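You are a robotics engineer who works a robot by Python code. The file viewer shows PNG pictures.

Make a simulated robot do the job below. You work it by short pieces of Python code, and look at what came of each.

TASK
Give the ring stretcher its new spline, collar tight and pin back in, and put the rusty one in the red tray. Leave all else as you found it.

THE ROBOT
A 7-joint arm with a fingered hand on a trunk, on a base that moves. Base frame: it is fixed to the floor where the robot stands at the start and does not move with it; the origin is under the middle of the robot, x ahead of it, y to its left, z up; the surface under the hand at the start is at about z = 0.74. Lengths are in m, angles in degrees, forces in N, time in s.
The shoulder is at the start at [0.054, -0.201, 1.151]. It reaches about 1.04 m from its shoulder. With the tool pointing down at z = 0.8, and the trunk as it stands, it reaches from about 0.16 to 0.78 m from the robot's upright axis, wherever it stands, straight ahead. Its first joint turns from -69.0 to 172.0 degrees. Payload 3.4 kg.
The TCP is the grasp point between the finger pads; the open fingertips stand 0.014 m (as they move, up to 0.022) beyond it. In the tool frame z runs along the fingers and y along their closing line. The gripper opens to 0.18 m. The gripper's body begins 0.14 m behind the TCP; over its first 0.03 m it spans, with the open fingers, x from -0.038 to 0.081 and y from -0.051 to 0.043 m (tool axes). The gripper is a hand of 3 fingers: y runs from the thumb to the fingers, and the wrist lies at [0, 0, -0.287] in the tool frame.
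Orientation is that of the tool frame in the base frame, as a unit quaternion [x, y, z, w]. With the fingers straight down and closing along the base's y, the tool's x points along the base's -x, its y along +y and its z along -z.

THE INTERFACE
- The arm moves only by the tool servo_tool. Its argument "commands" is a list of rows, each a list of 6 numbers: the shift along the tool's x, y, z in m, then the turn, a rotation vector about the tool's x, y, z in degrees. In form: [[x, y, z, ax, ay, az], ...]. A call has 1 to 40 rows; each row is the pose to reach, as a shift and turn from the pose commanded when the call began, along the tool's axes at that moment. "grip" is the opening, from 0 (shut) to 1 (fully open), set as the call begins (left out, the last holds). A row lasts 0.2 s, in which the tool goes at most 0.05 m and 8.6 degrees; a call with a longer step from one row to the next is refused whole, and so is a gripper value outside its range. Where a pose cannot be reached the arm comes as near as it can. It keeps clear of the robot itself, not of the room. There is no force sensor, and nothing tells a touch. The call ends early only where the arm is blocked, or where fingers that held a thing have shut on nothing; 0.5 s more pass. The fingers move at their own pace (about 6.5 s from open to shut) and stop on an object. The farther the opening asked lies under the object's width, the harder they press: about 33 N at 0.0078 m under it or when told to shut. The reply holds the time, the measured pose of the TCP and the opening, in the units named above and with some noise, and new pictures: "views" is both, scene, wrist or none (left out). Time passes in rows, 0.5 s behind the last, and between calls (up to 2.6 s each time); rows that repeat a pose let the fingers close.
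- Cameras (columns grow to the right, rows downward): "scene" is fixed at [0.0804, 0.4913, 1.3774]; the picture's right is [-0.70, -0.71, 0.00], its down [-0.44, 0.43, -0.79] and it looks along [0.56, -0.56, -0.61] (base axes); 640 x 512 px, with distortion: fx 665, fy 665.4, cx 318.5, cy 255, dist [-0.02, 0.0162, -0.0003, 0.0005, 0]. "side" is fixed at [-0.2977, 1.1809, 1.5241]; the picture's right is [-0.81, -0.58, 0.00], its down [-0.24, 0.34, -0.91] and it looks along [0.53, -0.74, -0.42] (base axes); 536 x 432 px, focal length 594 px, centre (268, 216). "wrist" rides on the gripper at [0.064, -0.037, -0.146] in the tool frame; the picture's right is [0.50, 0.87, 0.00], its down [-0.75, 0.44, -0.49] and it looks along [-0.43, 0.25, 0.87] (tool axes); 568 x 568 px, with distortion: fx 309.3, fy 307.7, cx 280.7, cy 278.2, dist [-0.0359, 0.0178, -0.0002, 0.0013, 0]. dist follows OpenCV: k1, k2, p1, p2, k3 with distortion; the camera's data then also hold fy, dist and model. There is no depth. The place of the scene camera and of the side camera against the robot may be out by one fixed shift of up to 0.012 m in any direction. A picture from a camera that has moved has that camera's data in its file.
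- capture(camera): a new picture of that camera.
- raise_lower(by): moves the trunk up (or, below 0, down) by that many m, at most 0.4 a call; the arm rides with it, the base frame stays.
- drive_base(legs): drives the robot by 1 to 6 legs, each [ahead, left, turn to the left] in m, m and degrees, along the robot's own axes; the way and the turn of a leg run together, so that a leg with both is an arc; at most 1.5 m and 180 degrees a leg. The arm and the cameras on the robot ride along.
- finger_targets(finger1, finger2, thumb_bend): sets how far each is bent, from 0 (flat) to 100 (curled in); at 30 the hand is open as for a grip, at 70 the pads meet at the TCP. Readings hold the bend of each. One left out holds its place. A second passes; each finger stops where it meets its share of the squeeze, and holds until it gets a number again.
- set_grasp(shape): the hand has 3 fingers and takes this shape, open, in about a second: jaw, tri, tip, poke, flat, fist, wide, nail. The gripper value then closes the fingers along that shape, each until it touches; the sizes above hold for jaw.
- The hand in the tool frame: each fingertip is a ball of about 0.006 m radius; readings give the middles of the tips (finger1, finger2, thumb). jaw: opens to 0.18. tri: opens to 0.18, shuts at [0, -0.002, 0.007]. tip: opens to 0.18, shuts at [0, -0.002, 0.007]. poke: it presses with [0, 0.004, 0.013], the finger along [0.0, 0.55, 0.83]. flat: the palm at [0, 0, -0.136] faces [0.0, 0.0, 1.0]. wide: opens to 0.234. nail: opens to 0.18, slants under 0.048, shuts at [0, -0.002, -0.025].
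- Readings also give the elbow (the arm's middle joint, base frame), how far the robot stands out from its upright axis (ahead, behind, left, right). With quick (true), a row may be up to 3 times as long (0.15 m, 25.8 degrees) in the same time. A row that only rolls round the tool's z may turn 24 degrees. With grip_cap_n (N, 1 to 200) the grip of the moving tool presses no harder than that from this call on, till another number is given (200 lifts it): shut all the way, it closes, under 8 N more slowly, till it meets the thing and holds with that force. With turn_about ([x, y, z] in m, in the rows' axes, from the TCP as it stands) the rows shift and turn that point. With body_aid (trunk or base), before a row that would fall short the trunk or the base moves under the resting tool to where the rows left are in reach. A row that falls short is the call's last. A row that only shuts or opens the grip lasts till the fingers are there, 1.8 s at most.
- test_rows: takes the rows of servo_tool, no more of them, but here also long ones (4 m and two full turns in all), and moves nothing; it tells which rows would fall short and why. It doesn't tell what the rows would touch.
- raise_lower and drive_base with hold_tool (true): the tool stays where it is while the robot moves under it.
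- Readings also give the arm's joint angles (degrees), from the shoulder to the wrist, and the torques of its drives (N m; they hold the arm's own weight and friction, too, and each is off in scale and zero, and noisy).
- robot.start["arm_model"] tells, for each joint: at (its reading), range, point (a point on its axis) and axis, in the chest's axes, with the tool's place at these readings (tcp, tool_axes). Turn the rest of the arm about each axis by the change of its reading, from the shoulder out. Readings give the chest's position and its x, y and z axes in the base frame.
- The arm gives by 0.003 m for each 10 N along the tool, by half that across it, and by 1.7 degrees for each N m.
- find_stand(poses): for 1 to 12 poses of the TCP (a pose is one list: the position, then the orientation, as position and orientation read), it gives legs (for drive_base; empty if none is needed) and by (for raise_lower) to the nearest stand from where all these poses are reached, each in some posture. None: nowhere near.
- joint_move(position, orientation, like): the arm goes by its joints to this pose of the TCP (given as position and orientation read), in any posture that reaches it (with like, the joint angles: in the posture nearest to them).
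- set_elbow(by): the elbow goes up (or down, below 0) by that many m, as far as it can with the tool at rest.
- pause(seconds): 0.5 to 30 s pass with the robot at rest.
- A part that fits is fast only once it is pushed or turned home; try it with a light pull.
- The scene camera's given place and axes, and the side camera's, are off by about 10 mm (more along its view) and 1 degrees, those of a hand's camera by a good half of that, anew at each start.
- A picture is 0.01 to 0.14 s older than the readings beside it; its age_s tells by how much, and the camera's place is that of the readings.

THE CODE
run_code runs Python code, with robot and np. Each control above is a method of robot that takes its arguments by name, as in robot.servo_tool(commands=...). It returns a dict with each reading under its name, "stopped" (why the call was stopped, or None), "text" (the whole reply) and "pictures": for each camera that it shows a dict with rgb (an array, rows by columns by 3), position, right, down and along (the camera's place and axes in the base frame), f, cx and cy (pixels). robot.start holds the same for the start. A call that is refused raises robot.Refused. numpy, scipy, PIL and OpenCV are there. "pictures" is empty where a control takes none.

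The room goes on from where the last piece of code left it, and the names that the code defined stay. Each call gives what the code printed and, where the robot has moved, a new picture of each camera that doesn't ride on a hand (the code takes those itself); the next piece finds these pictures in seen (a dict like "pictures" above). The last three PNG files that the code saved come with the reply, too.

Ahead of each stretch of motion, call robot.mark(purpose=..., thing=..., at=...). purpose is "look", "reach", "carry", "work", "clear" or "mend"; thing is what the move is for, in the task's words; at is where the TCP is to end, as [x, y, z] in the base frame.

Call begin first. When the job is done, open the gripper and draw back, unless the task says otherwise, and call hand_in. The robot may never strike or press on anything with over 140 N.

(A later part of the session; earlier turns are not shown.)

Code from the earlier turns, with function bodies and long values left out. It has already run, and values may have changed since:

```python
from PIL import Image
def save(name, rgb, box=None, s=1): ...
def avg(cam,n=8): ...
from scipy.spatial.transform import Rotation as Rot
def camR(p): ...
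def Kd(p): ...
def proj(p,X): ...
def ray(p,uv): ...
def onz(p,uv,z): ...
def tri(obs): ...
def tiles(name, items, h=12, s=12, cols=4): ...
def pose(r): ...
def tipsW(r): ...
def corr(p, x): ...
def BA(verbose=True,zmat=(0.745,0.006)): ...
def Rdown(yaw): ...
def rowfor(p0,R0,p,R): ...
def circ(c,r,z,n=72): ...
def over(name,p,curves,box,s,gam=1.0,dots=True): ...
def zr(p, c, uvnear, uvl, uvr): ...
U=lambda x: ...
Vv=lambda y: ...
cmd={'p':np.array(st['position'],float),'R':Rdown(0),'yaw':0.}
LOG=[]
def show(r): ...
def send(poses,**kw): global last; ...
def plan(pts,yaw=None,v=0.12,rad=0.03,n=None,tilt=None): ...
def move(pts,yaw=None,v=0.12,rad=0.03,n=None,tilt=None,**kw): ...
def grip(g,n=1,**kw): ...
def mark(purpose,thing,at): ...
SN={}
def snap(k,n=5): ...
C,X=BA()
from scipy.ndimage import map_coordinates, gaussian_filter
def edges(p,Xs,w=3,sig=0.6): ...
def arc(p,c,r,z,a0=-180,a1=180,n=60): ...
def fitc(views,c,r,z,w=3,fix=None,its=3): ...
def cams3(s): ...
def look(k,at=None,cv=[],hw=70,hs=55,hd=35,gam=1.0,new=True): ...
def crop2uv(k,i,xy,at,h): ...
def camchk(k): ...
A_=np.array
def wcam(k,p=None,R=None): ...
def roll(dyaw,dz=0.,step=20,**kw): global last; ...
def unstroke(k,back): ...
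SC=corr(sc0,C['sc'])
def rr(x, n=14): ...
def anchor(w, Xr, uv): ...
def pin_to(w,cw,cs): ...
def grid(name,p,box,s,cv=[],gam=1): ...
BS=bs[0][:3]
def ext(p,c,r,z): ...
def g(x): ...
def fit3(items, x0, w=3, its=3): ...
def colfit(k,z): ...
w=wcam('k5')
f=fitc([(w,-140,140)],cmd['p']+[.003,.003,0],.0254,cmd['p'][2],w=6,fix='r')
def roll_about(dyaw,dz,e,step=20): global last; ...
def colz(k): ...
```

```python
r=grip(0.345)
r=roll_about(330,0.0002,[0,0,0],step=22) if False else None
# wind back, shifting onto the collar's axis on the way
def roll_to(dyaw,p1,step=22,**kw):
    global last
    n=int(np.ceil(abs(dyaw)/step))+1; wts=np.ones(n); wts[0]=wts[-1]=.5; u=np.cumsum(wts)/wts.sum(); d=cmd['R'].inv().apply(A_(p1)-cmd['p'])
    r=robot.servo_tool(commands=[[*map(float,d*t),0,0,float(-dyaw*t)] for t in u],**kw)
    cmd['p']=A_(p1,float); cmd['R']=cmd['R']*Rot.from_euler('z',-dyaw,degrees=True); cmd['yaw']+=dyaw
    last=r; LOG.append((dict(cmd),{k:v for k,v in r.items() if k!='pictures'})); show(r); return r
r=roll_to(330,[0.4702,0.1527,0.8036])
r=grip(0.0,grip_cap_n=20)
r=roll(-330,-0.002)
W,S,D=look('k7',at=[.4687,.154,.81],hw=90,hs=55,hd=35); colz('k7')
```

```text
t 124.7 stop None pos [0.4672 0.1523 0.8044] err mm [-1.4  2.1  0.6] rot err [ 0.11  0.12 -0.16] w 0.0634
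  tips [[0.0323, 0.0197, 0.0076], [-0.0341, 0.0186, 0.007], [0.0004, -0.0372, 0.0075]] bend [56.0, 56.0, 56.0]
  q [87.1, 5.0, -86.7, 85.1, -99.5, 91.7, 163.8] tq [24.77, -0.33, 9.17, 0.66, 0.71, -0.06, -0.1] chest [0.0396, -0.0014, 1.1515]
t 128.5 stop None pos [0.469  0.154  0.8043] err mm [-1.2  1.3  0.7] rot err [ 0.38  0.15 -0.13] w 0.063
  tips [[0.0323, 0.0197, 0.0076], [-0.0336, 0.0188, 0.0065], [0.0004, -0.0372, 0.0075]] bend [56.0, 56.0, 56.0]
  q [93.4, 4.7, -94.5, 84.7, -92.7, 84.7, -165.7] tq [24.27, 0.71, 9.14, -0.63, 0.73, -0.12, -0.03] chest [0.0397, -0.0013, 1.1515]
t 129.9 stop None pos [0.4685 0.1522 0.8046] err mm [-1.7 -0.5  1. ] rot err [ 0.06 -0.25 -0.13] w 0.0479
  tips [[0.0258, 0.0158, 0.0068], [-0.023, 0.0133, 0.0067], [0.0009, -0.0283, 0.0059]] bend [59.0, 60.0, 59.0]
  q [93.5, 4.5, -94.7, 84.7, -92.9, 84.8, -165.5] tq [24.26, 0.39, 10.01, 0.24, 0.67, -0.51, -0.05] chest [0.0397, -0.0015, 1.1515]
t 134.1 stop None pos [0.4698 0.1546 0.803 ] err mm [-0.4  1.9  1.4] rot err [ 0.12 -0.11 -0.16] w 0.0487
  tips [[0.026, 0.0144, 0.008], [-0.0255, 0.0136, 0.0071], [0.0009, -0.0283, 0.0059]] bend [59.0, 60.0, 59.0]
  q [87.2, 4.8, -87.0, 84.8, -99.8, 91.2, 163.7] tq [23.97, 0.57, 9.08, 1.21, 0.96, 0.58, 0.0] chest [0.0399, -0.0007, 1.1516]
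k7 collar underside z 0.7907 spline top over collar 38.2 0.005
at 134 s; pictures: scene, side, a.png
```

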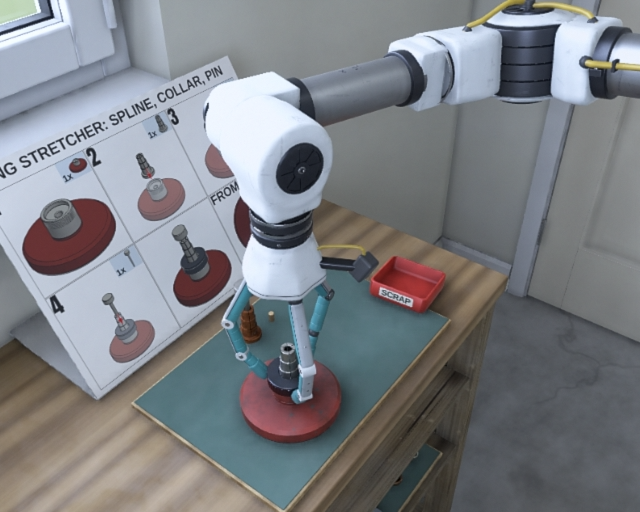

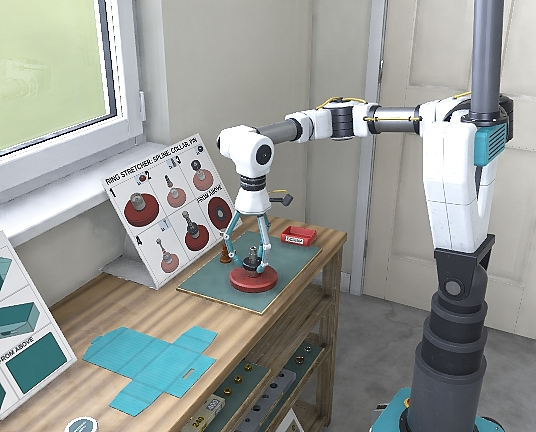

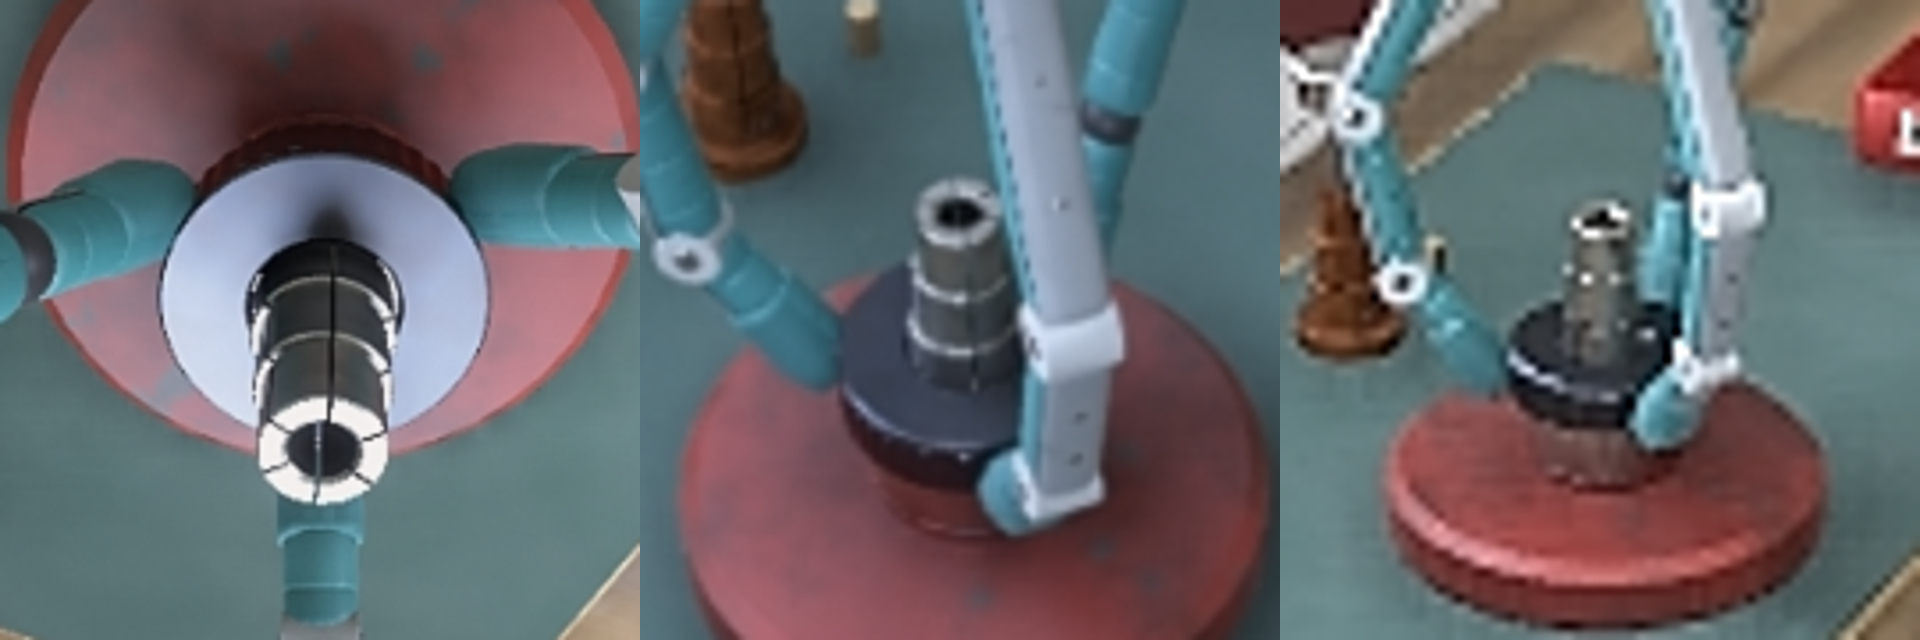

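```python
def polar(p,a0):
    rr_,aa=np.meshgrid(np.linspace(.033,.054,22),np.radians(np.arange(130,215,1.)+a0))
    G=np.stack([BS[0]+rr_*np.cos(aa),BS[1]+rr_*np.sin(aa),np.full(rr_.shape,.7695)],-1).reshape(-1,3); uv=proj(p,G)
    c=np.stack([map_coordinates(np.asarray(p['rgb'],float)[...,k],[uv[:,1],uv[:,0]],order=1) for k in range(3)],-1).reshape(*rr_.shape,3)
    v=c[...,1]/c[...,0]; m=gaussian_filter((v>.98).astype(float),3)<.03
    return v-gaussian_filter(v,4),m
def baserot():
    s_=corr(avg('scene',3),C['sc']); a,ma=polar(SC,0); best=[]
    for d in np.arange(-40,41,1.):
        b,mb=polar(s_,d); m=ma&mb; best.append((np.corrcoef(a[m],b[m])[0,1] if m.sum()>200 else -1,d))
    return max(best)
print(baserot())
r=grip(0.345)
r=roll_to(330,[0.4702,0.1527,0.8022])
r=grip(0.0,grip_cap_n=30)
r=roll(-245,-0.0018); print(baserot())
for i in range(4):
    if r['joint torques'][6]>0.3: break
    r=roll(-21,-0.0001,step=12); b=baserot(); print(cmd['yaw'],b)
    if abs(b[1])>2 and b[0]>.4: break
W,S,D=look('k8',at=[.4687,.154,.81],hw=90,hs=55,hd=35); colz('k8'); print(cmd['yaw'])
```

```text
(np.float64(0.9659295087247468), np.float64(-1.0))
t 135.3 stop None pos [0.4693 0.154  0.8021] err mm [-0.9  1.3  0.5] rot err [ 0.01 -0.11 -0.16] w 0.062
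  tips [[0.0322, 0.0179, 0.0073], [-0.0333, 0.0179, 0.0071], [0.0001, -0.0374, 0.007]] bend [56.0, 56.0, 56.0]
  q [87.2, 4.7, -87.0, 84.7, -99.7, 91.3, 163.7] tq [24.71, -0.97, 9.12, 0.67, 0.71, -0.15, 0.01] chest [0.0396, -0.0012, 1.1516]
t 139.1 stop None pos [0.4693 0.1551 0.8029] err mm [-0.9  2.4  0.7] rot err [ 0.25  0.06 -0.13] w 0.0621
  tips [[0.0322, 0.0179, 0.0073], [-0.0336, 0.0191, 0.0068], [0.0001, -0.0374, 0.007]] bend [56.0, 56.0, 56.0]
  q [93.4, 4.5, -94.7, 84.5, -92.8, 84.6, -165.5] tq [25.1, 0.12, 8.9, -0.56, 0.64, -0.08, 0.0] chest [0.0396, -0.0013, 1.1516]
t 140.3 stop None pos [0.4678 0.1549 0.8022] err mm [-2.4  2.2  0. ] rot err [ 0.25  0.06 -0.24] w 0.0478
  tips [[0.0247, 0.0149, 0.0078], [-0.0249, 0.0149, 0.0069], [-0.0001, -0.0276, 0.0059]] bend [60.0, 60.0, 59.0]
  q [93.3, 4.5, -94.8, 84.6, -92.8, 84.5, -165.3] tq [25.55, 0.56, 9.73, -1.0, 0.25, -0.71, -0.01] chest [0.0395, -0.0015, 1.1515]
t 143.7 stop None pos [0.4703 0.1522 0.8013] err mm [ 0.1 -0.5  0.9] rot err [0.16 0.16 0.13] w 0.0482
  tips [[0.0234, 0.0153, 0.0061], [-0.0247, 0.0152, 0.0056], [-0.0001, -0.0276, 0.0059]] bend [60.0, 60.0, 59.0]
  q [89.7, 4.7, -90.5, 84.4, -96.7, 88.3, 78.6] tq [24.8, -0.06, 9.61, 0.0, 0.47, -0.01, 0.03] chest [0.0396, -0.001, 1.1518]
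(np.float64(0.9602609928736581), np.float64(-1.0))
t 144.8 stop None pos [0.47   0.1523 0.8011] err mm [-0.2 -0.4  0.8] rot err [-0.04  0.25  0.3 ] w 0.0483
  tips [[0.0234, 0.0153, 0.0061], [-0.0247, 0.0152, 0.0056], [-0.0001, -0.0276, 0.0059]] bend [60.0, 60.0, 59.0]
  q [89.2, 4.5, -89.9, 84.3, -97.3, 89.0, 99.5] tq [24.67, -0.86, 9.96, 0.43, 0.8, -0.38, 0.04] chest [0.0396, -0.0014, 1.1518]
70 (np.float64(0.9667800613289156), np.float64(-1.0))
t 146.0 stop None pos [0.4699 0.1524 0.8011] err mm [-0.3 -0.3  0.9] rot err [0.06 0.15 0.03] w 0.0482
  tips [[0.0252, 0.0152, 0.0059], [-0.0251, 0.0145, 0.007], [-0.0014, -0.029, 0.0062]] bend [60.0, 60.0, 59.0]
  q [88.5, 4.6, -89.1, 84.3, -97.9, 89.5, 120.7] tq [25.92, -0.7, 10.74, 0.29, 0.15, -0.9, 0.03] chest [0.0376, -0.002, 1.1521]
49 (np.float64(0.9665135637771044), np.float64(-1.0))
t 147.1 stop None pos [0.4691 0.1549 0.8012] err mm [-1.1  2.2  1.1] rot err [-0.08  0.33  0.02] w 0.0482
  tips [[0.0255, 0.0137, 0.0057], [-0.0251, 0.0146, 0.0053], [-0.0014, -0.029, 0.0062]] bend [60.0, 60.0, 59.0]
  q [87.9, 4.4, -88.3, 84.1, -98.6, 90.3, 141.6] tq [25.35, -1.02, 10.35, 0.01, 0.18, -0.83, 0.07] chest [0.0375, -0.0021, 1.1521]
28 (np.float64(0.9321608248145498), np.float64(-1.0))
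t 148.2 stop None pos [0.469 0.155 0.801] err mm [-1.2  2.3  1. ] rot err [-0.11 -0.01  0.11] w 0.0483
  tips [[0.0255, 0.0137, 0.0057], [-0.0252, 0.0139, 0.0058], [-0.0014, -0.029, 0.0062]] bend [60.0, 60.0, 59.0]
  q [87.2, 4.5, -87.4, 84.3, -99.5, 91.0, 162.5] tq [26.6, -0.25, 9.67, -0.46, -0.41, -0.35, 0.1] chest [0.0373, -0.0017, 1.1522]
7 (np.float64(0.9641694950181378), np.float64(-1.0))
k8 collar underside z 0.7894 spline top over collar 39.4 0.005
7
at 148 s; pictures: scene, side, a.png
```

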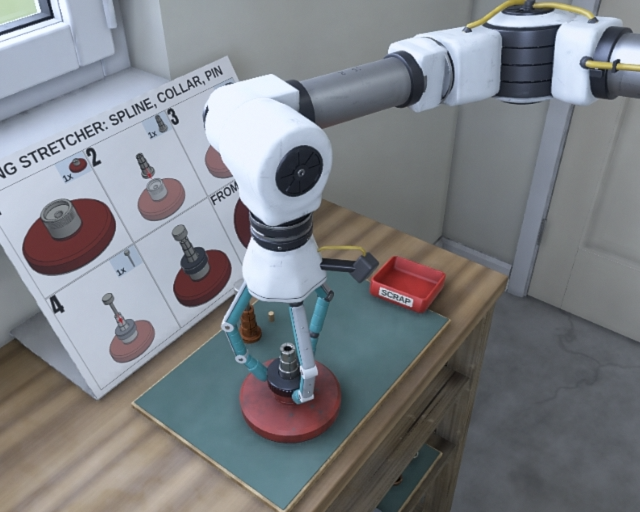

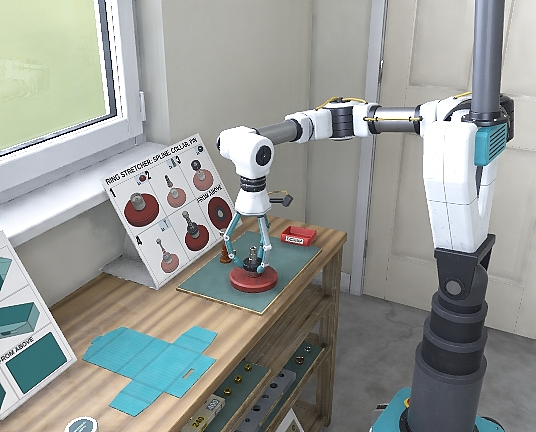

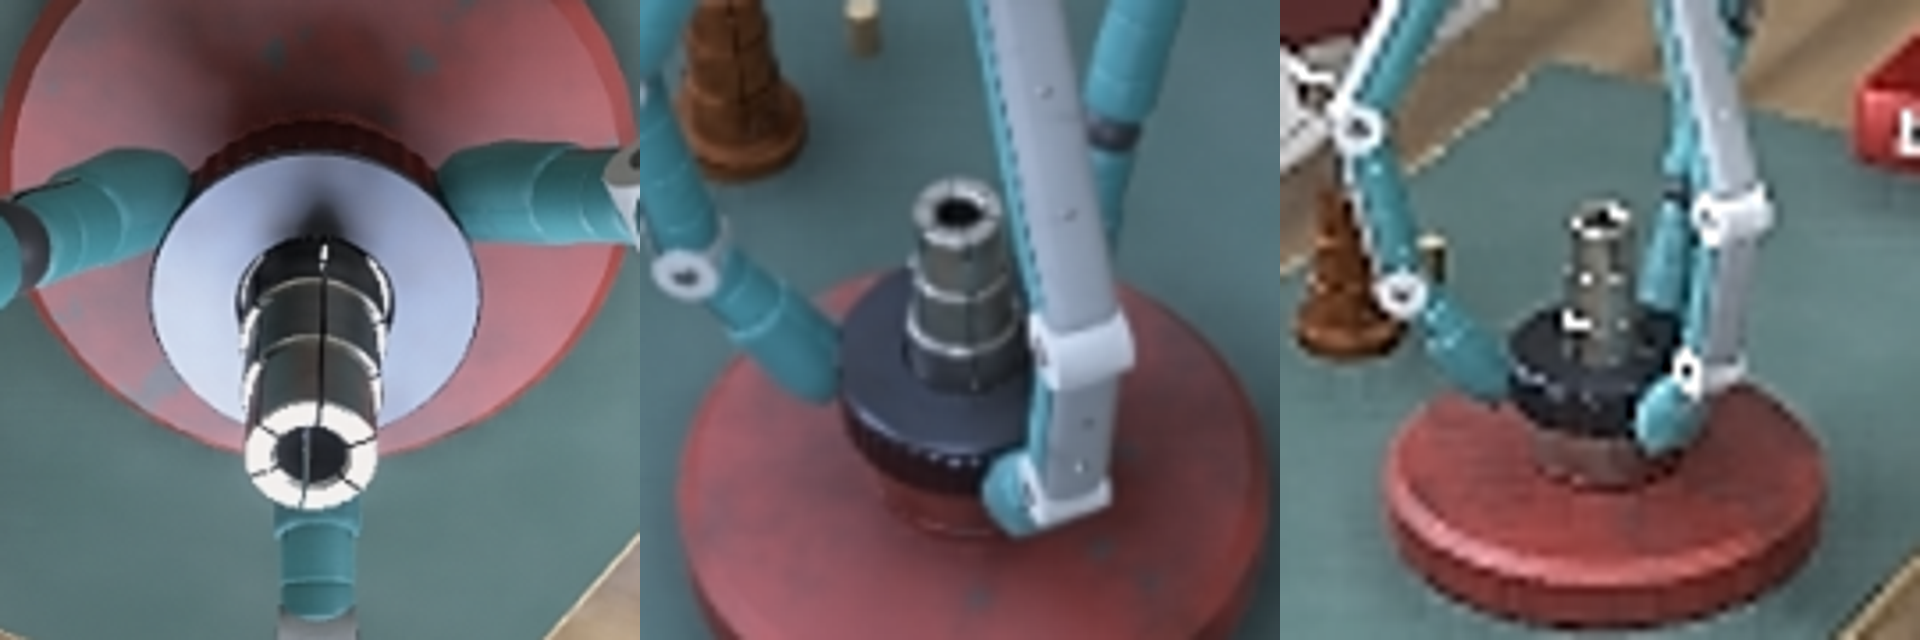

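```python
r=grip(0.345)
r=roll_to(120,[0.4702,0.1527,0.8012])
r=grip(0.0,grip_cap_n=33)
snap('t0')
for i in range(5):
    r=roll(-20 if i else -24,-0.0008 if i==0 else -0.0001,step=12); b=baserot(); print(cmd['yaw'],b); snap(f't{i+1}')
    if r['joint torques'][6]>0.3 or (abs(b[1]+1)>2 and b[0]>.4): break
W,S,D=look('k9',at=[.4687,.154,.81],hw=90,hs=55,hd=35); print(cmd['yaw'])
out=Image.new('RGB',(1120,200*(i+2)))
for j in range(i+2): out.paste(over(None,SN[f't{j}']['w'],[],(210,218,350,243+0),8,gam=.55),(0,200*j))
out.save('b.png')
```

```text
t 149.5 stop None pos [0.4705 0.1534 0.8011] err mm [0.3 0.7 1.1] rot err [0.   0.   0.11] w 0.0617
  tips [[0.0322, 0.0188, 0.007], [-0.032, 0.0179, 0.0066], [0.0002, -0.0371, 0.0072]] bend [56.0, 56.0, 56.0]
  q [87.2, 4.6, -87.3, 84.3, -99.5, 91.0, 162.4] tq [24.19, -0.51, 9.24, 1.24, 0.67, -0.15, -0.07] chest [0.0377, -0.0015, 1.1521]
t 151.4 stop None pos [0.4704 0.1546 0.8023] err mm [0.2 1.9 1.1] rot err [ 0.15  0.05 -0.23] w 0.0617
  tips [[0.0322, 0.0188, 0.007], [-0.032, 0.0179, 0.0066], [0.0002, -0.0371, 0.0072]] bend [56.0, 56.0, 56.0]
  q [90.4, 4.8, -91.2, 84.6, -96.0, 87.7, 43.2] tq [24.46, 0.12, 9.15, 0.78, 0.58, -0.05, -0.05] chest [0.0383, -0.0019, 1.1537]
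t 152.9 stop None pos [0.4695 0.1539 0.8021] err mm [-0.7  1.2  0.9] rot err [ 0.15  0.05 -0.23] w 0.0478
  tips [[0.024, 0.0155, 0.0068], [-0.025, 0.0148, 0.0057], [0.0, -0.0285, 0.0054]] bend [60.0, 60.0, 59.0]
  q [90.4, 4.7, -91.2, 84.5, -96.1, 87.6, 43.2] tq [24.28, 0.0, 8.81, 0.86, 1.03, 0.56, 0.0] chest [0.0394, -0.0005, 1.1527]
t 154.1 stop None pos [0.4691 0.1537 0.8019] err mm [-1.1  1.   1.5] rot err [-0.07 -0.09 -0.09] w 0.0476
  tips [[0.0249, 0.0148, 0.0073], [-0.025, 0.0148, 0.0057], [0.0, -0.0285, 0.0054]] bend [60.0, 60.0, 59.0]
  q [89.8, 4.5, -90.6, 84.5, -96.8, 88.4, 67.2] tq [24.29, -0.76, 8.74, 1.0, 1.12, 0.49, 0.05] chest [0.0393, -0.0006, 1.1527]
103 (np.float64(0.9615812897003644), np.float64(-1.0))
t 155.1 stop None pos [0.4693 0.1535 0.8018] err mm [-0.9  0.8  1.5] rot err [0.02 0.32 0.03] w 0.0476
  tips [[0.0249, 0.0148, 0.0073], [-0.0252, 0.0161, 0.0068], [0.0, -0.0285, 0.0054]] bend [60.0, 60.0, 59.0]
  q [89.2, 4.6, -89.8, 84.2, -97.1, 88.9, 86.6] tq [23.55, 0.56, 9.12, 0.67, 0.74, 0.04, 0.02] chest [0.0391, -0.0009, 1.1527]
83 (np.float64(0.9611203868229745), np.float64(-1.0))
t 156.3 stop None pos [0.4698 0.1536 0.8016] err mm [-0.4  0.9  1.4] rot err [ 0.04  0.16 -0.17] w 0.0477
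  tips [[0.0243, 0.0139, 0.007], [-0.0238, 0.0161, 0.006], [0.0, -0.0285, 0.0054]] bend [60.0, 60.0, 59.0]
  q [88.6, 4.7, -89.1, 84.4, -97.8, 89.4, 106.7] tq [23.67, 0.8, 8.98, 1.21, 0.75, 0.43, 0.03] chest [0.039, -0.0008, 1.1527]
63 (np.float64(0.9677416740734212), np.float64(-1.0))
t 157.3 stop None pos [0.4697 0.1535 0.8015] err mm [-0.5  0.8  1.4] rot err [0.13 0.3  0.18] w 0.0477
  tips [[0.0252, 0.0151, 0.0065], [-0.0232, 0.0153, 0.0061], [0.0, -0.0285, 0.0054]] bend [60.0, 60.0, 59.0]
  q [88.8, 4.7, -89.4, 84.3, -97.5, 89.3, 126.5] tq [24.45, 1.2, 9.16, 0.52, 0.45, -0.02, 0.09] chest [0.0389, -0.0009, 1.1528]
43 (np.float64(0.9631709040134564), np.float64(-1.0))
t 158.5 stop None pos [0.4695 0.1534 0.8014] err mm [-0.7  0.7  1.4] rot err [0.09 0.14 0.32] w 0.0479
  tips [[0.0252, 0.0151, 0.0065], [-0.0256, 0.0146, 0.0062], [0.0, -0.0285, 0.0054]] bend [60.0, 60.0, 59.0]
  q [88.2, 4.7, -88.6, 84.3, -98.2, 89.9, 146.2] tq [24.65, 0.66, 9.52, 0.63, 0.39, -0.35, 0.03] chest [0.0388, -0.0021, 1.1524]
23 (np.float64(0.9055843364444021), np.float64(-1.0))
23
at 159 s; pictures: scene, side, a.png, b.png
```

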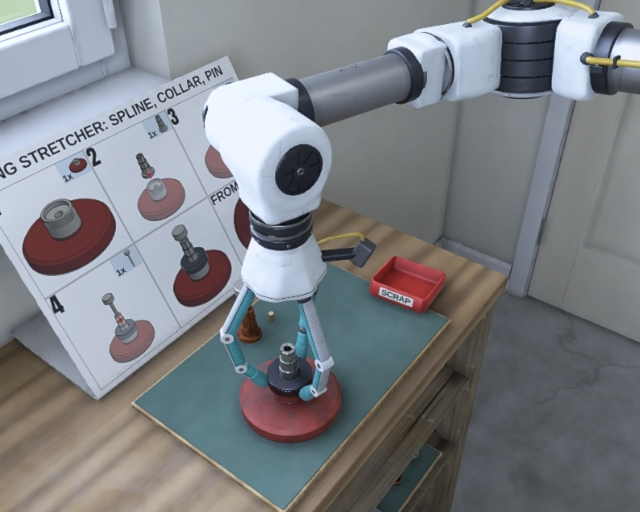

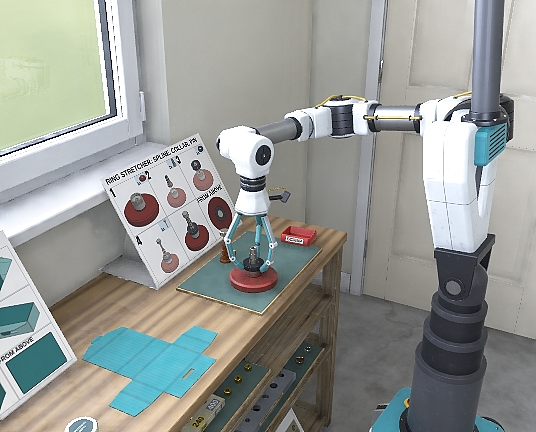

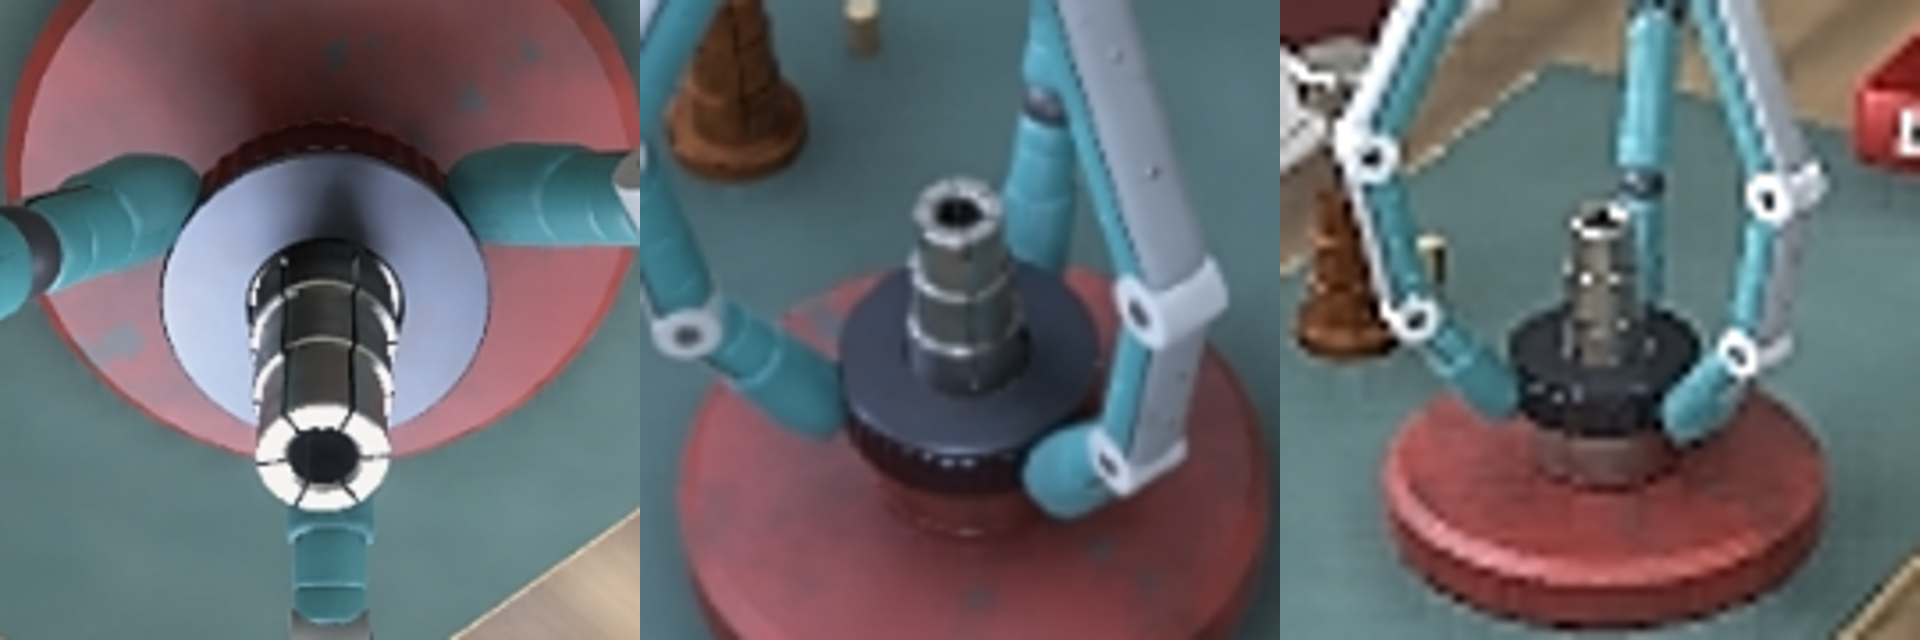

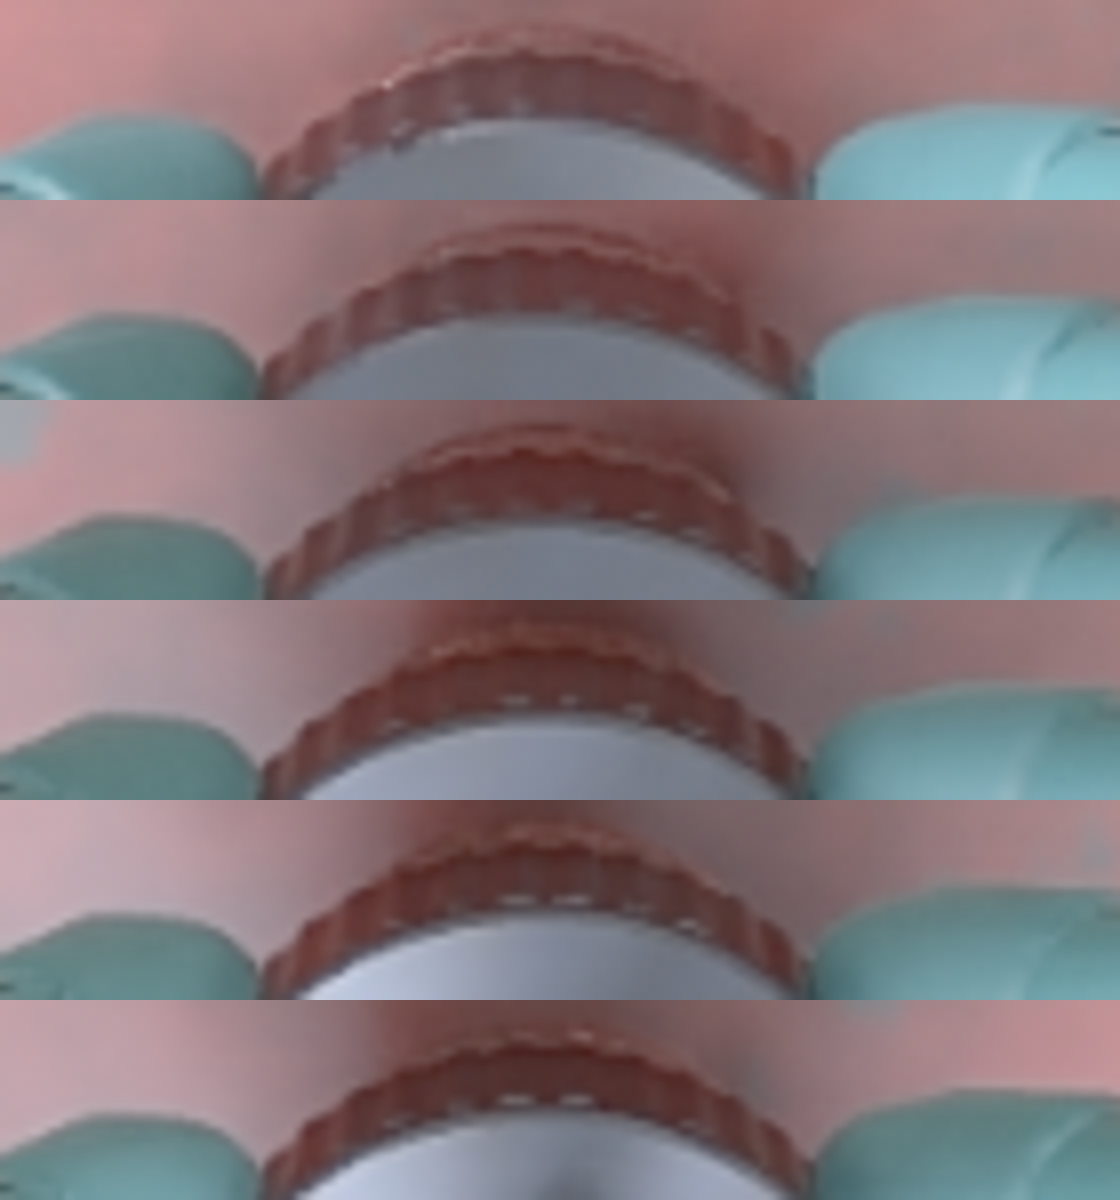

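```python
def under(k):
    s_=cams3(SN[k])[1]; a=arc(s_,BS,0,0,-60,0,80); Xs=np.stack([.4687+.0258*np.cos(a),.1535+.0258*np.sin(a),np.full(80,.790)],1)
    e,n,ok,g=edges(s_,Xs,2.5); d=((e-proj(s_,Xs))*n).sum(1)/((proj(s_,Xs+[0,0,.001])-proj(s_,Xs))*n).sum(1); return round(790+d[ok].mean(),2)
for k in ('h1','g1','c1','c2','c5','k6','k7','k8','t4','k9'): print(k,under(k))
for k in ('c2','k9'): colz(k)
print([ (round(c['yaw']),r_['joint torques'][6]) for c,r_ in LOG])
```

```text
h1 790.12
g1 790.11
c1 789.64
c2 789.66
c5 790.77
k6 792.17
k7 790.86
k8 789.43
t4 789.37
k9 789.15
c2 collar underside z 0.7896 spline top over collar 38.8 0.0046
k9 collar underside z 0.7891 spline top over collar 38.8 0.0046
[(0, 0.01), (42, -0.05), (42, 0.02), (42, 0.0), (42, 0.03), (42, -0.04), (42, -0.14), (42, -0.02), (42, -0.04), (42, -0.03), (8, -0.1), (8, -0.05), (8, -0.22), (336, -0.06), (336, -0.07), (336, 0.08), (6, 0.05), (6, 0.0), (336, -0.1), (336, 0.04), (6, 0.04), (6, -0.02), (336, -0.13), (336, -0.05), (6, 0.05), (6, -0.11), (336, -0.04), (336, 0.03), (336, 0.05), (312, 0.05), (246, -0.06), (246, -0.05), (246, -0.04), (162, -0.04), (162, -0.03), (162, -0.07), (162, -0.1), (170, 0.01), (170, 0.01), (170, 0.04), (170, -0.05), (170, -0.12), (170, 0.09), (170, -0.02), (170, 0.06), (170, -0.02), (170, 0.01), (170, -0.04), (170, 0.02), (162, -0.07), (162, -0.1), (162, -0.03), (162, -0.01), (250, 0.01), (250, -0.01), (250, -0.05), (336, -0.06), (336, -0.04), (6, 0.06), (6, -0.1), (336, -0.03), (336, -0.05), (6, 0.0), (6, 0.01), (336, 0.0), (336, -0.01), (91, 0.03), (70, 0.04), (49, 0.03), (28, 0.07), (7, 0.1), (7, -0.07), (127, -0.05), (127, 0.0), (103, 0.05), (83, 0.02), (63, 0.03), (43, 0.09), (23, 0.03)]
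at 159 s; pictures: none, as the robot has not moved
```

```python
r=roll(-17,-0.0001,step=12); snap('u0'); print(under('u0'))
if r['joint torques'][6]<0.45:
    r=grip(0.345)
    r=roll_to(240,[0.4702,0.1527,0.8008])
    r=grip(0.0,grip_cap_n=33)
    snap('t0')
    for i in range(7):
        r=roll(-33,-0.0008 if i==0 else -0.00015,step=14); b=baserot(); print(cmd['yaw'],b); snap(f't{i+1}')
        if r['joint torques'][6]>0.25 or (abs(b[1]+1)>2 and b[0]>.5): break
    out=Image.new('RGB',(840,150*(i+2)))
    for j in range(i+2): out.paste(over(None,SN[f't{j}']['w'],[],(210,218,350,243+0),6,gam=.55),(0,150*j))
    out.save('b.png')
W,S,D=look('k10',at=[.4687,.154,.81],hw=90,hs=55,hd=35); print(cmd['yaw'],under('k10'))
```

```text
t 159.7 stop None pos [0.4693 0.1536 0.8014] err mm [-0.9  0.9  1.5] rot err [0.1  0.35 0.19] w 0.0475
  tips [[0.0252, 0.0151, 0.0065], [-0.0256, 0.0146, 0.0062], [0.0, -0.0285, 0.0054]] bend [60.0, 60.0, 59.0]
  q [87.6, 4.7, -87.9, 84.4, -98.9, 90.5, 163.3] tq [24.78, 1.05, 9.33, 0.38, 0.27, 0.02, 0.13] chest [0.0388, -0.002, 1.1524]
789.11
t 161.3 stop None pos [0.4693 0.1535 0.8007] err mm [-0.9  0.8  0.8] rot err [0.1  0.35 0.07] w 0.0613
  tips [[0.0317, 0.0191, 0.0058], [-0.0315, 0.0193, 0.0081], [-0.0002, -0.0375, 0.0082]] bend [56.0, 56.0, 57.0]
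  q [87.6, 4.7, -87.9, 84.4, -98.9, 90.4, 163.4] tq [24.86, -0.58, 9.03, 1.12, 0.67, -0.14, -0.06] chest [0.0389, -0.0021, 1.1523]
t 164.2 stop None pos [0.469  0.153  0.8009] err mm [-1.2  0.3  0.1] rot err [ 0.19  0.12 -0.08] w 0.061
  tips [[0.0338, 0.0193, 0.0066], [-0.0315, 0.0193, 0.0081], [-0.0002, -0.0375, 0.0082]] bend [56.0, 56.0, 57.0]
  q [92.6, 4.7, -94.0, 84.5, -93.6, 85.3, -75.9] tq [25.19, -0.34, 8.91, 0.16, 0.69, -0.16, -0.06] chest [0.0389, -0.0021, 1.1523]
t 165.7 stop None pos [0.4688 0.1542 0.8007] err mm [-1.4  1.5 -0.1] rot err [ 0.16 -0.03 -0.08] w 0.0482
  tips [[0.0243, 0.0152, 0.0066], [-0.0234, 0.0157, 0.0073], [-0.0005, -0.0283, 0.006]] bend [60.0, 60.0, 59.0]
  q [92.5, 4.5, -94.1, 84.5, -93.8, 85.2, -75.6] tq [26.47, 1.25, 9.4, -0.43, 0.09, 0.16, -0.14] chest [0.0388, -0.0018, 1.1524]
t 167.1 stop None pos [0.4683 0.1531 0.8014] err mm [-1.9  0.4  1.4] rot err [-0.11 -0.03  0.35] w 0.0476
  tips [[0.0268, 0.0115, 0.0073], [-0.0206, 0.018, 0.0066], [-0.0005, -0.0283, 0.006]] bend [60.0, 61.0, 59.0]
  q [92.1, 4.5, -93.5, 84.6, -94.4, 85.9, -42.9] tq [24.85, 1.25, 9.44, -0.74, 0.41, -0.14, 0.39] chest [0.0388, -0.002, 1.1523]
213 (np.float64(0.9669944559828674), np.float64(-1.0))
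213 790.93
at 167 s; pictures: scene, side, b.png, a.png
```

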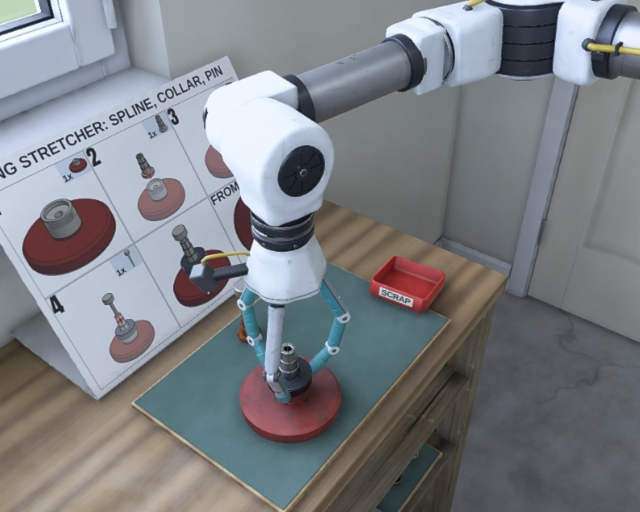

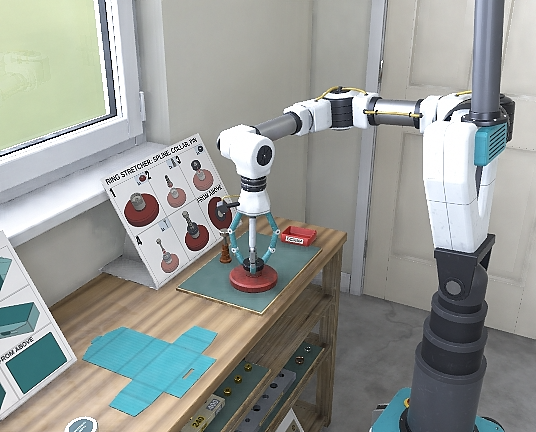

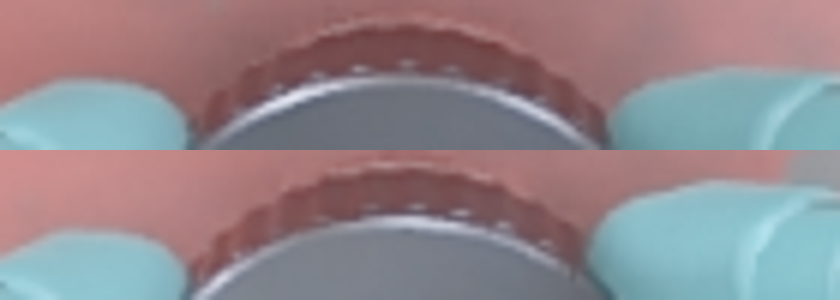

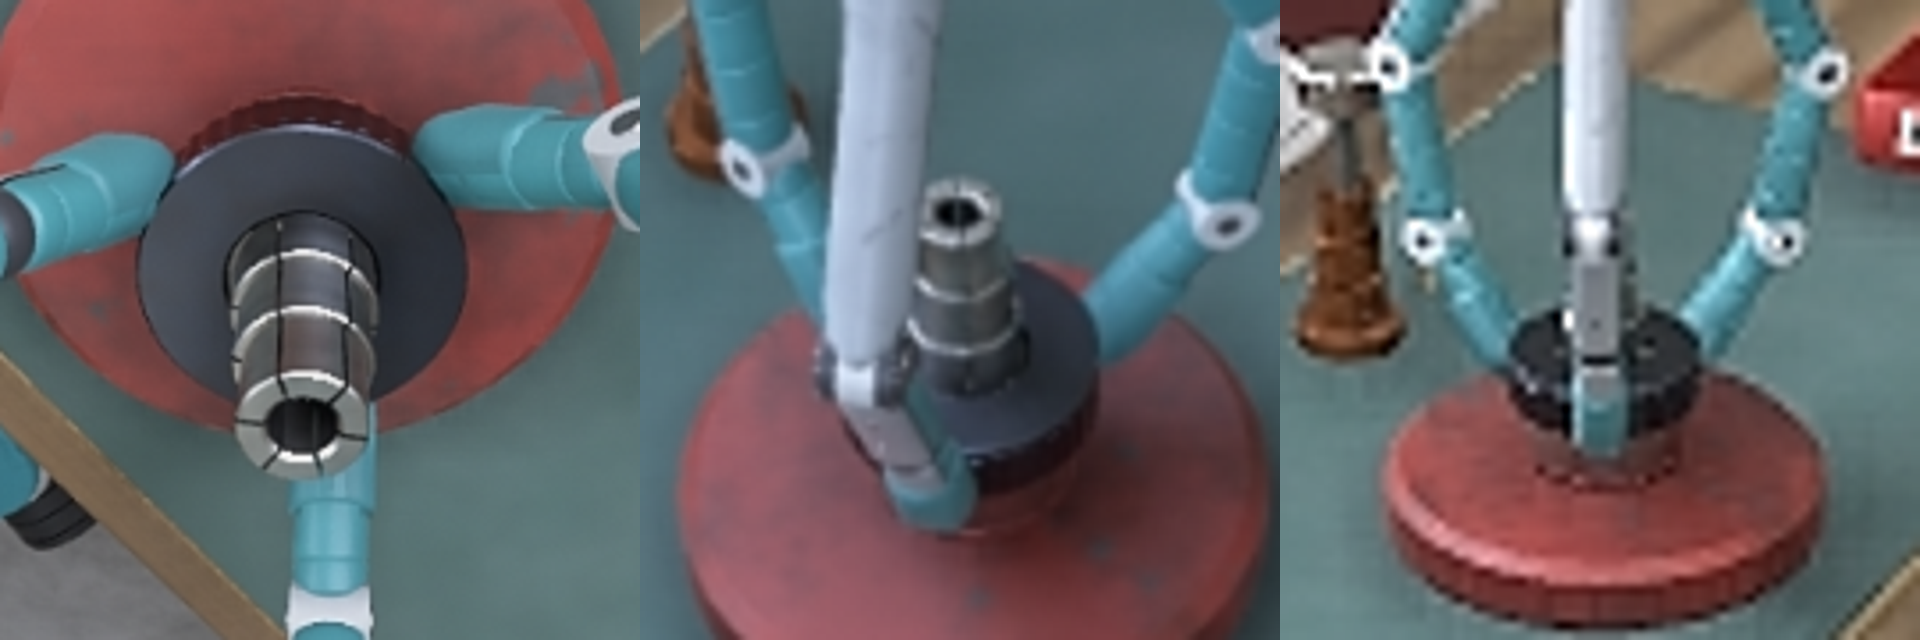

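```python
r=roll(-14,0,step=6); print(baserot())
W,S,D=look('k11',at=[.4687,.154,.81],hw=90,hs=55,hd=35)
out=Image.new('RGB',(1120,600))
for j,k in enumerate(('t0','k10','k11')): out.paste(over(None,SN[k]['w'],[],(210,218,350,243),8,gam=.55),(0,200*j))
out.save('b.png')
def knurl(k):
    w=wcam(k); c=SN[k]['cmd']['p']; f=fitc([(w,40,140),(w,-140,-40)],c,.0258,c[2]+.001,w=6,fix='rz')[0]
    a=arc(w,f,0,0,-38,38,300); Xs=np.stack([f[0]+.026*np.cos(a),f[1]+.026*np.sin(a),np.full(300,f[2]-.012)],1)
    e,n,ok,g=edges(w,Xs,2.5); d=((e-proj(w,Xs))*n).sum(1); d-=np.polyval(np.polyfit(a-a.mean(),d,3),a-a.mean())
    N=max(range(24,50),key=lambda N:abs((d*np.exp(1j*N*a)).mean())); z=(d*np.exp(1j*36*a)).mean(); return N,round(np.degrees(np.angle(z))/36,1),round(abs(z),2)
for k in ('k9','u0','t0','k10','k11'): print(k,SN[k]['cmd']['yaw'],knurl(k))
```

```text
t 168.7 stop None pos [0.4692 0.1545 0.8018] err mm [-1.   1.8  1.8] rot err [-0.02  0.11  1.28] w 0.0479
  tips [[0.0261, 0.0123, 0.006], [-0.0226, 0.0171, 0.0076], [-0.0005, -0.0283, 0.006]] bend [60.0, 61.0, 59.0]
  q [91.8, 4.5, -93.2, 84.3, -94.4, 86.2, -30.2] tq [25.01, 1.55, 9.13, -1.5, 0.32, 0.07, 0.76] chest [0.0387, -0.0019, 1.1524]
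(np.float64(0.9623305163151865), np.float64(-1.0))
k9 23 (41, np.float64(0.5), np.float64(0.03))
u0 6 (41, np.float64(2.6), np.float64(0.03))
t0 246 (41, np.float64(3.9), np.float64(0.01))
k10 213 (41, np.float64(0.5), np.float64(0.02))
k11 199 (41, np.float64(-3.3), np.float64(0.04))
at 169 s; pictures: scene, side, a.png, b.png
```

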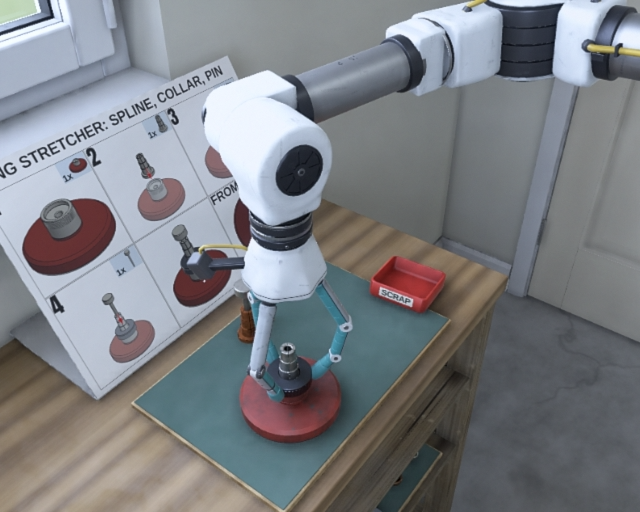

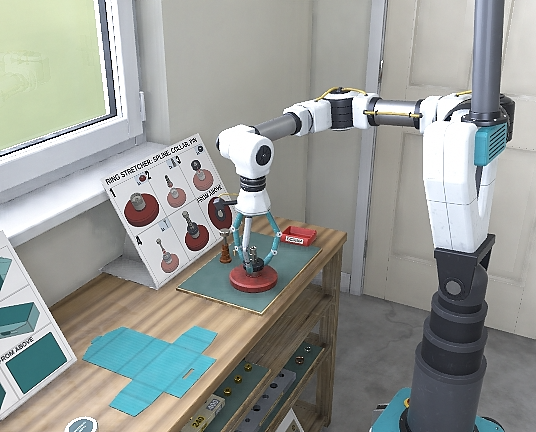

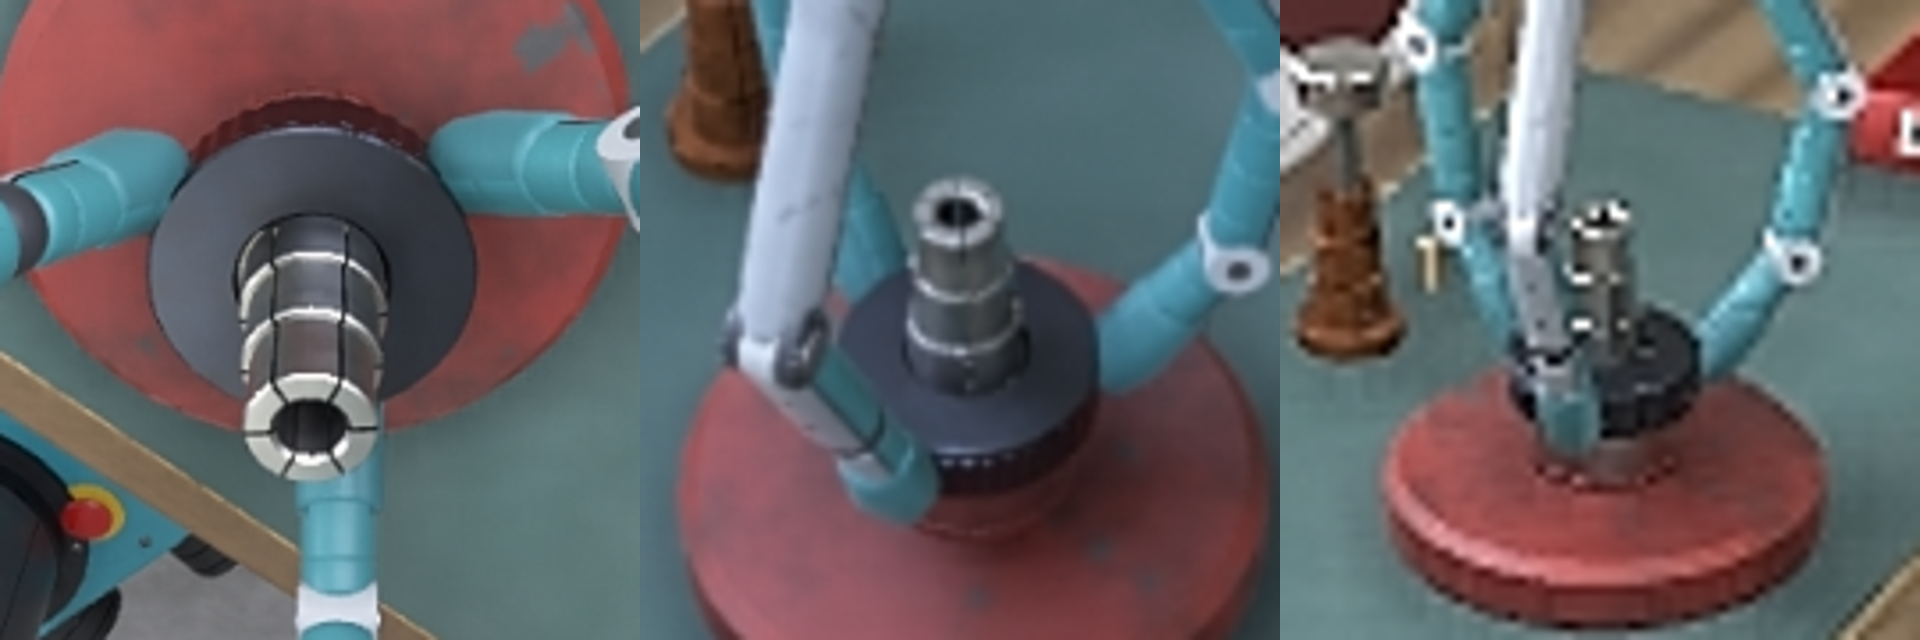

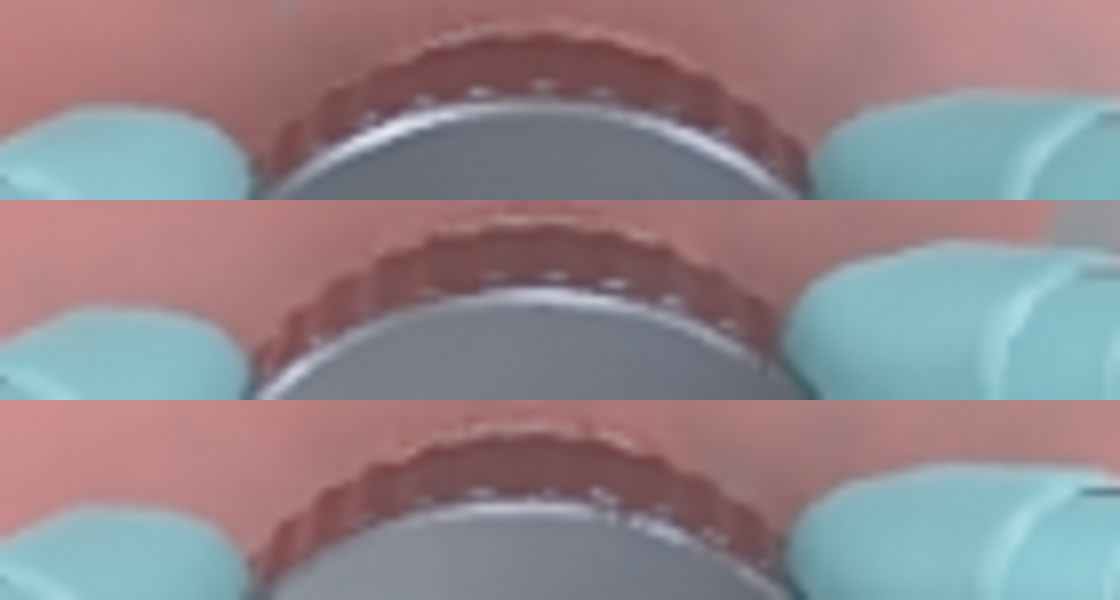

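```python
r=roll(-8,0,step=5); print(baserot())
W,S,D=look('k12',at=[.4687,.154,.81],hw=90,hs=55,hd=35)
out=Image.new('RGB',(1120,600))
for j,k in enumerate(('k10','k11','k12')): out.paste(over(None,SN[k]['w'],[],(210,218,350,243),8,gam=.55),(0,200*j))
out.save('b.png')
def knurl(k):
    p,R=pose(SN[k]['r']); w=wcam(k,p,R); c=p; f=fitc([(w,60,140),(w,-140,-60)],c,.0258,c[2]+.001,w=6,fix='r')[0]
    a=arc(w,f,0,0,-38,38,300); Xs=np.stack([f[0]+.026*np.cos(a),f[1]+.026*np.sin(a),np.full(300,f[2]-.012)],1)
    e,n,ok,g=edges(w,Xs,2.5); d=((e-proj(w,Xs))*n).sum(1); d-=np.polyval(np.polyfit(a-a.mean(),d,3),a-a.mean())
    z=(d*np.exp(1j*41*a)).mean(); return round(np.degrees(np.angle(z))/41,1),round(abs(z),2)
for k in ('t0','k10','k11','k12'): print(k,SN[k]['cmd']['yaw'],knurl(k))
```

```text
t 169.9 stop None pos [0.4693 0.1543 0.8018] err mm [-0.9  1.6  1.8] rot err [ 0.24 -0.09  1.52] w 0.0479
  tips [[0.0248, 0.013, 0.0061], [-0.0226, 0.0171, 0.0076], [-0.0005, -0.0283, 0.006]] bend [60.0, 60.0, 59.0]
  q [91.6, 4.7, -92.9, 84.6, -94.7, 86.1, -22.3] tq [24.43, 1.61, 9.47, -1.19, 0.65, -0.28, 0.93] chest [0.0389, -0.002, 1.1523]
(np.float64(0.9556508847699722), np.float64(-2.0))
t0 246 (np.float64(0.6), np.float64(0.12))
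k10 213 (np.float64(3.0), np.float64(0.13))
k11 199 (np.float64(-0.9), np.float64(0.13))
k12 191 (np.float64(2.3), np.float64(0.14))
at 170 s; pictures: scene, side, a.png, b.png
```

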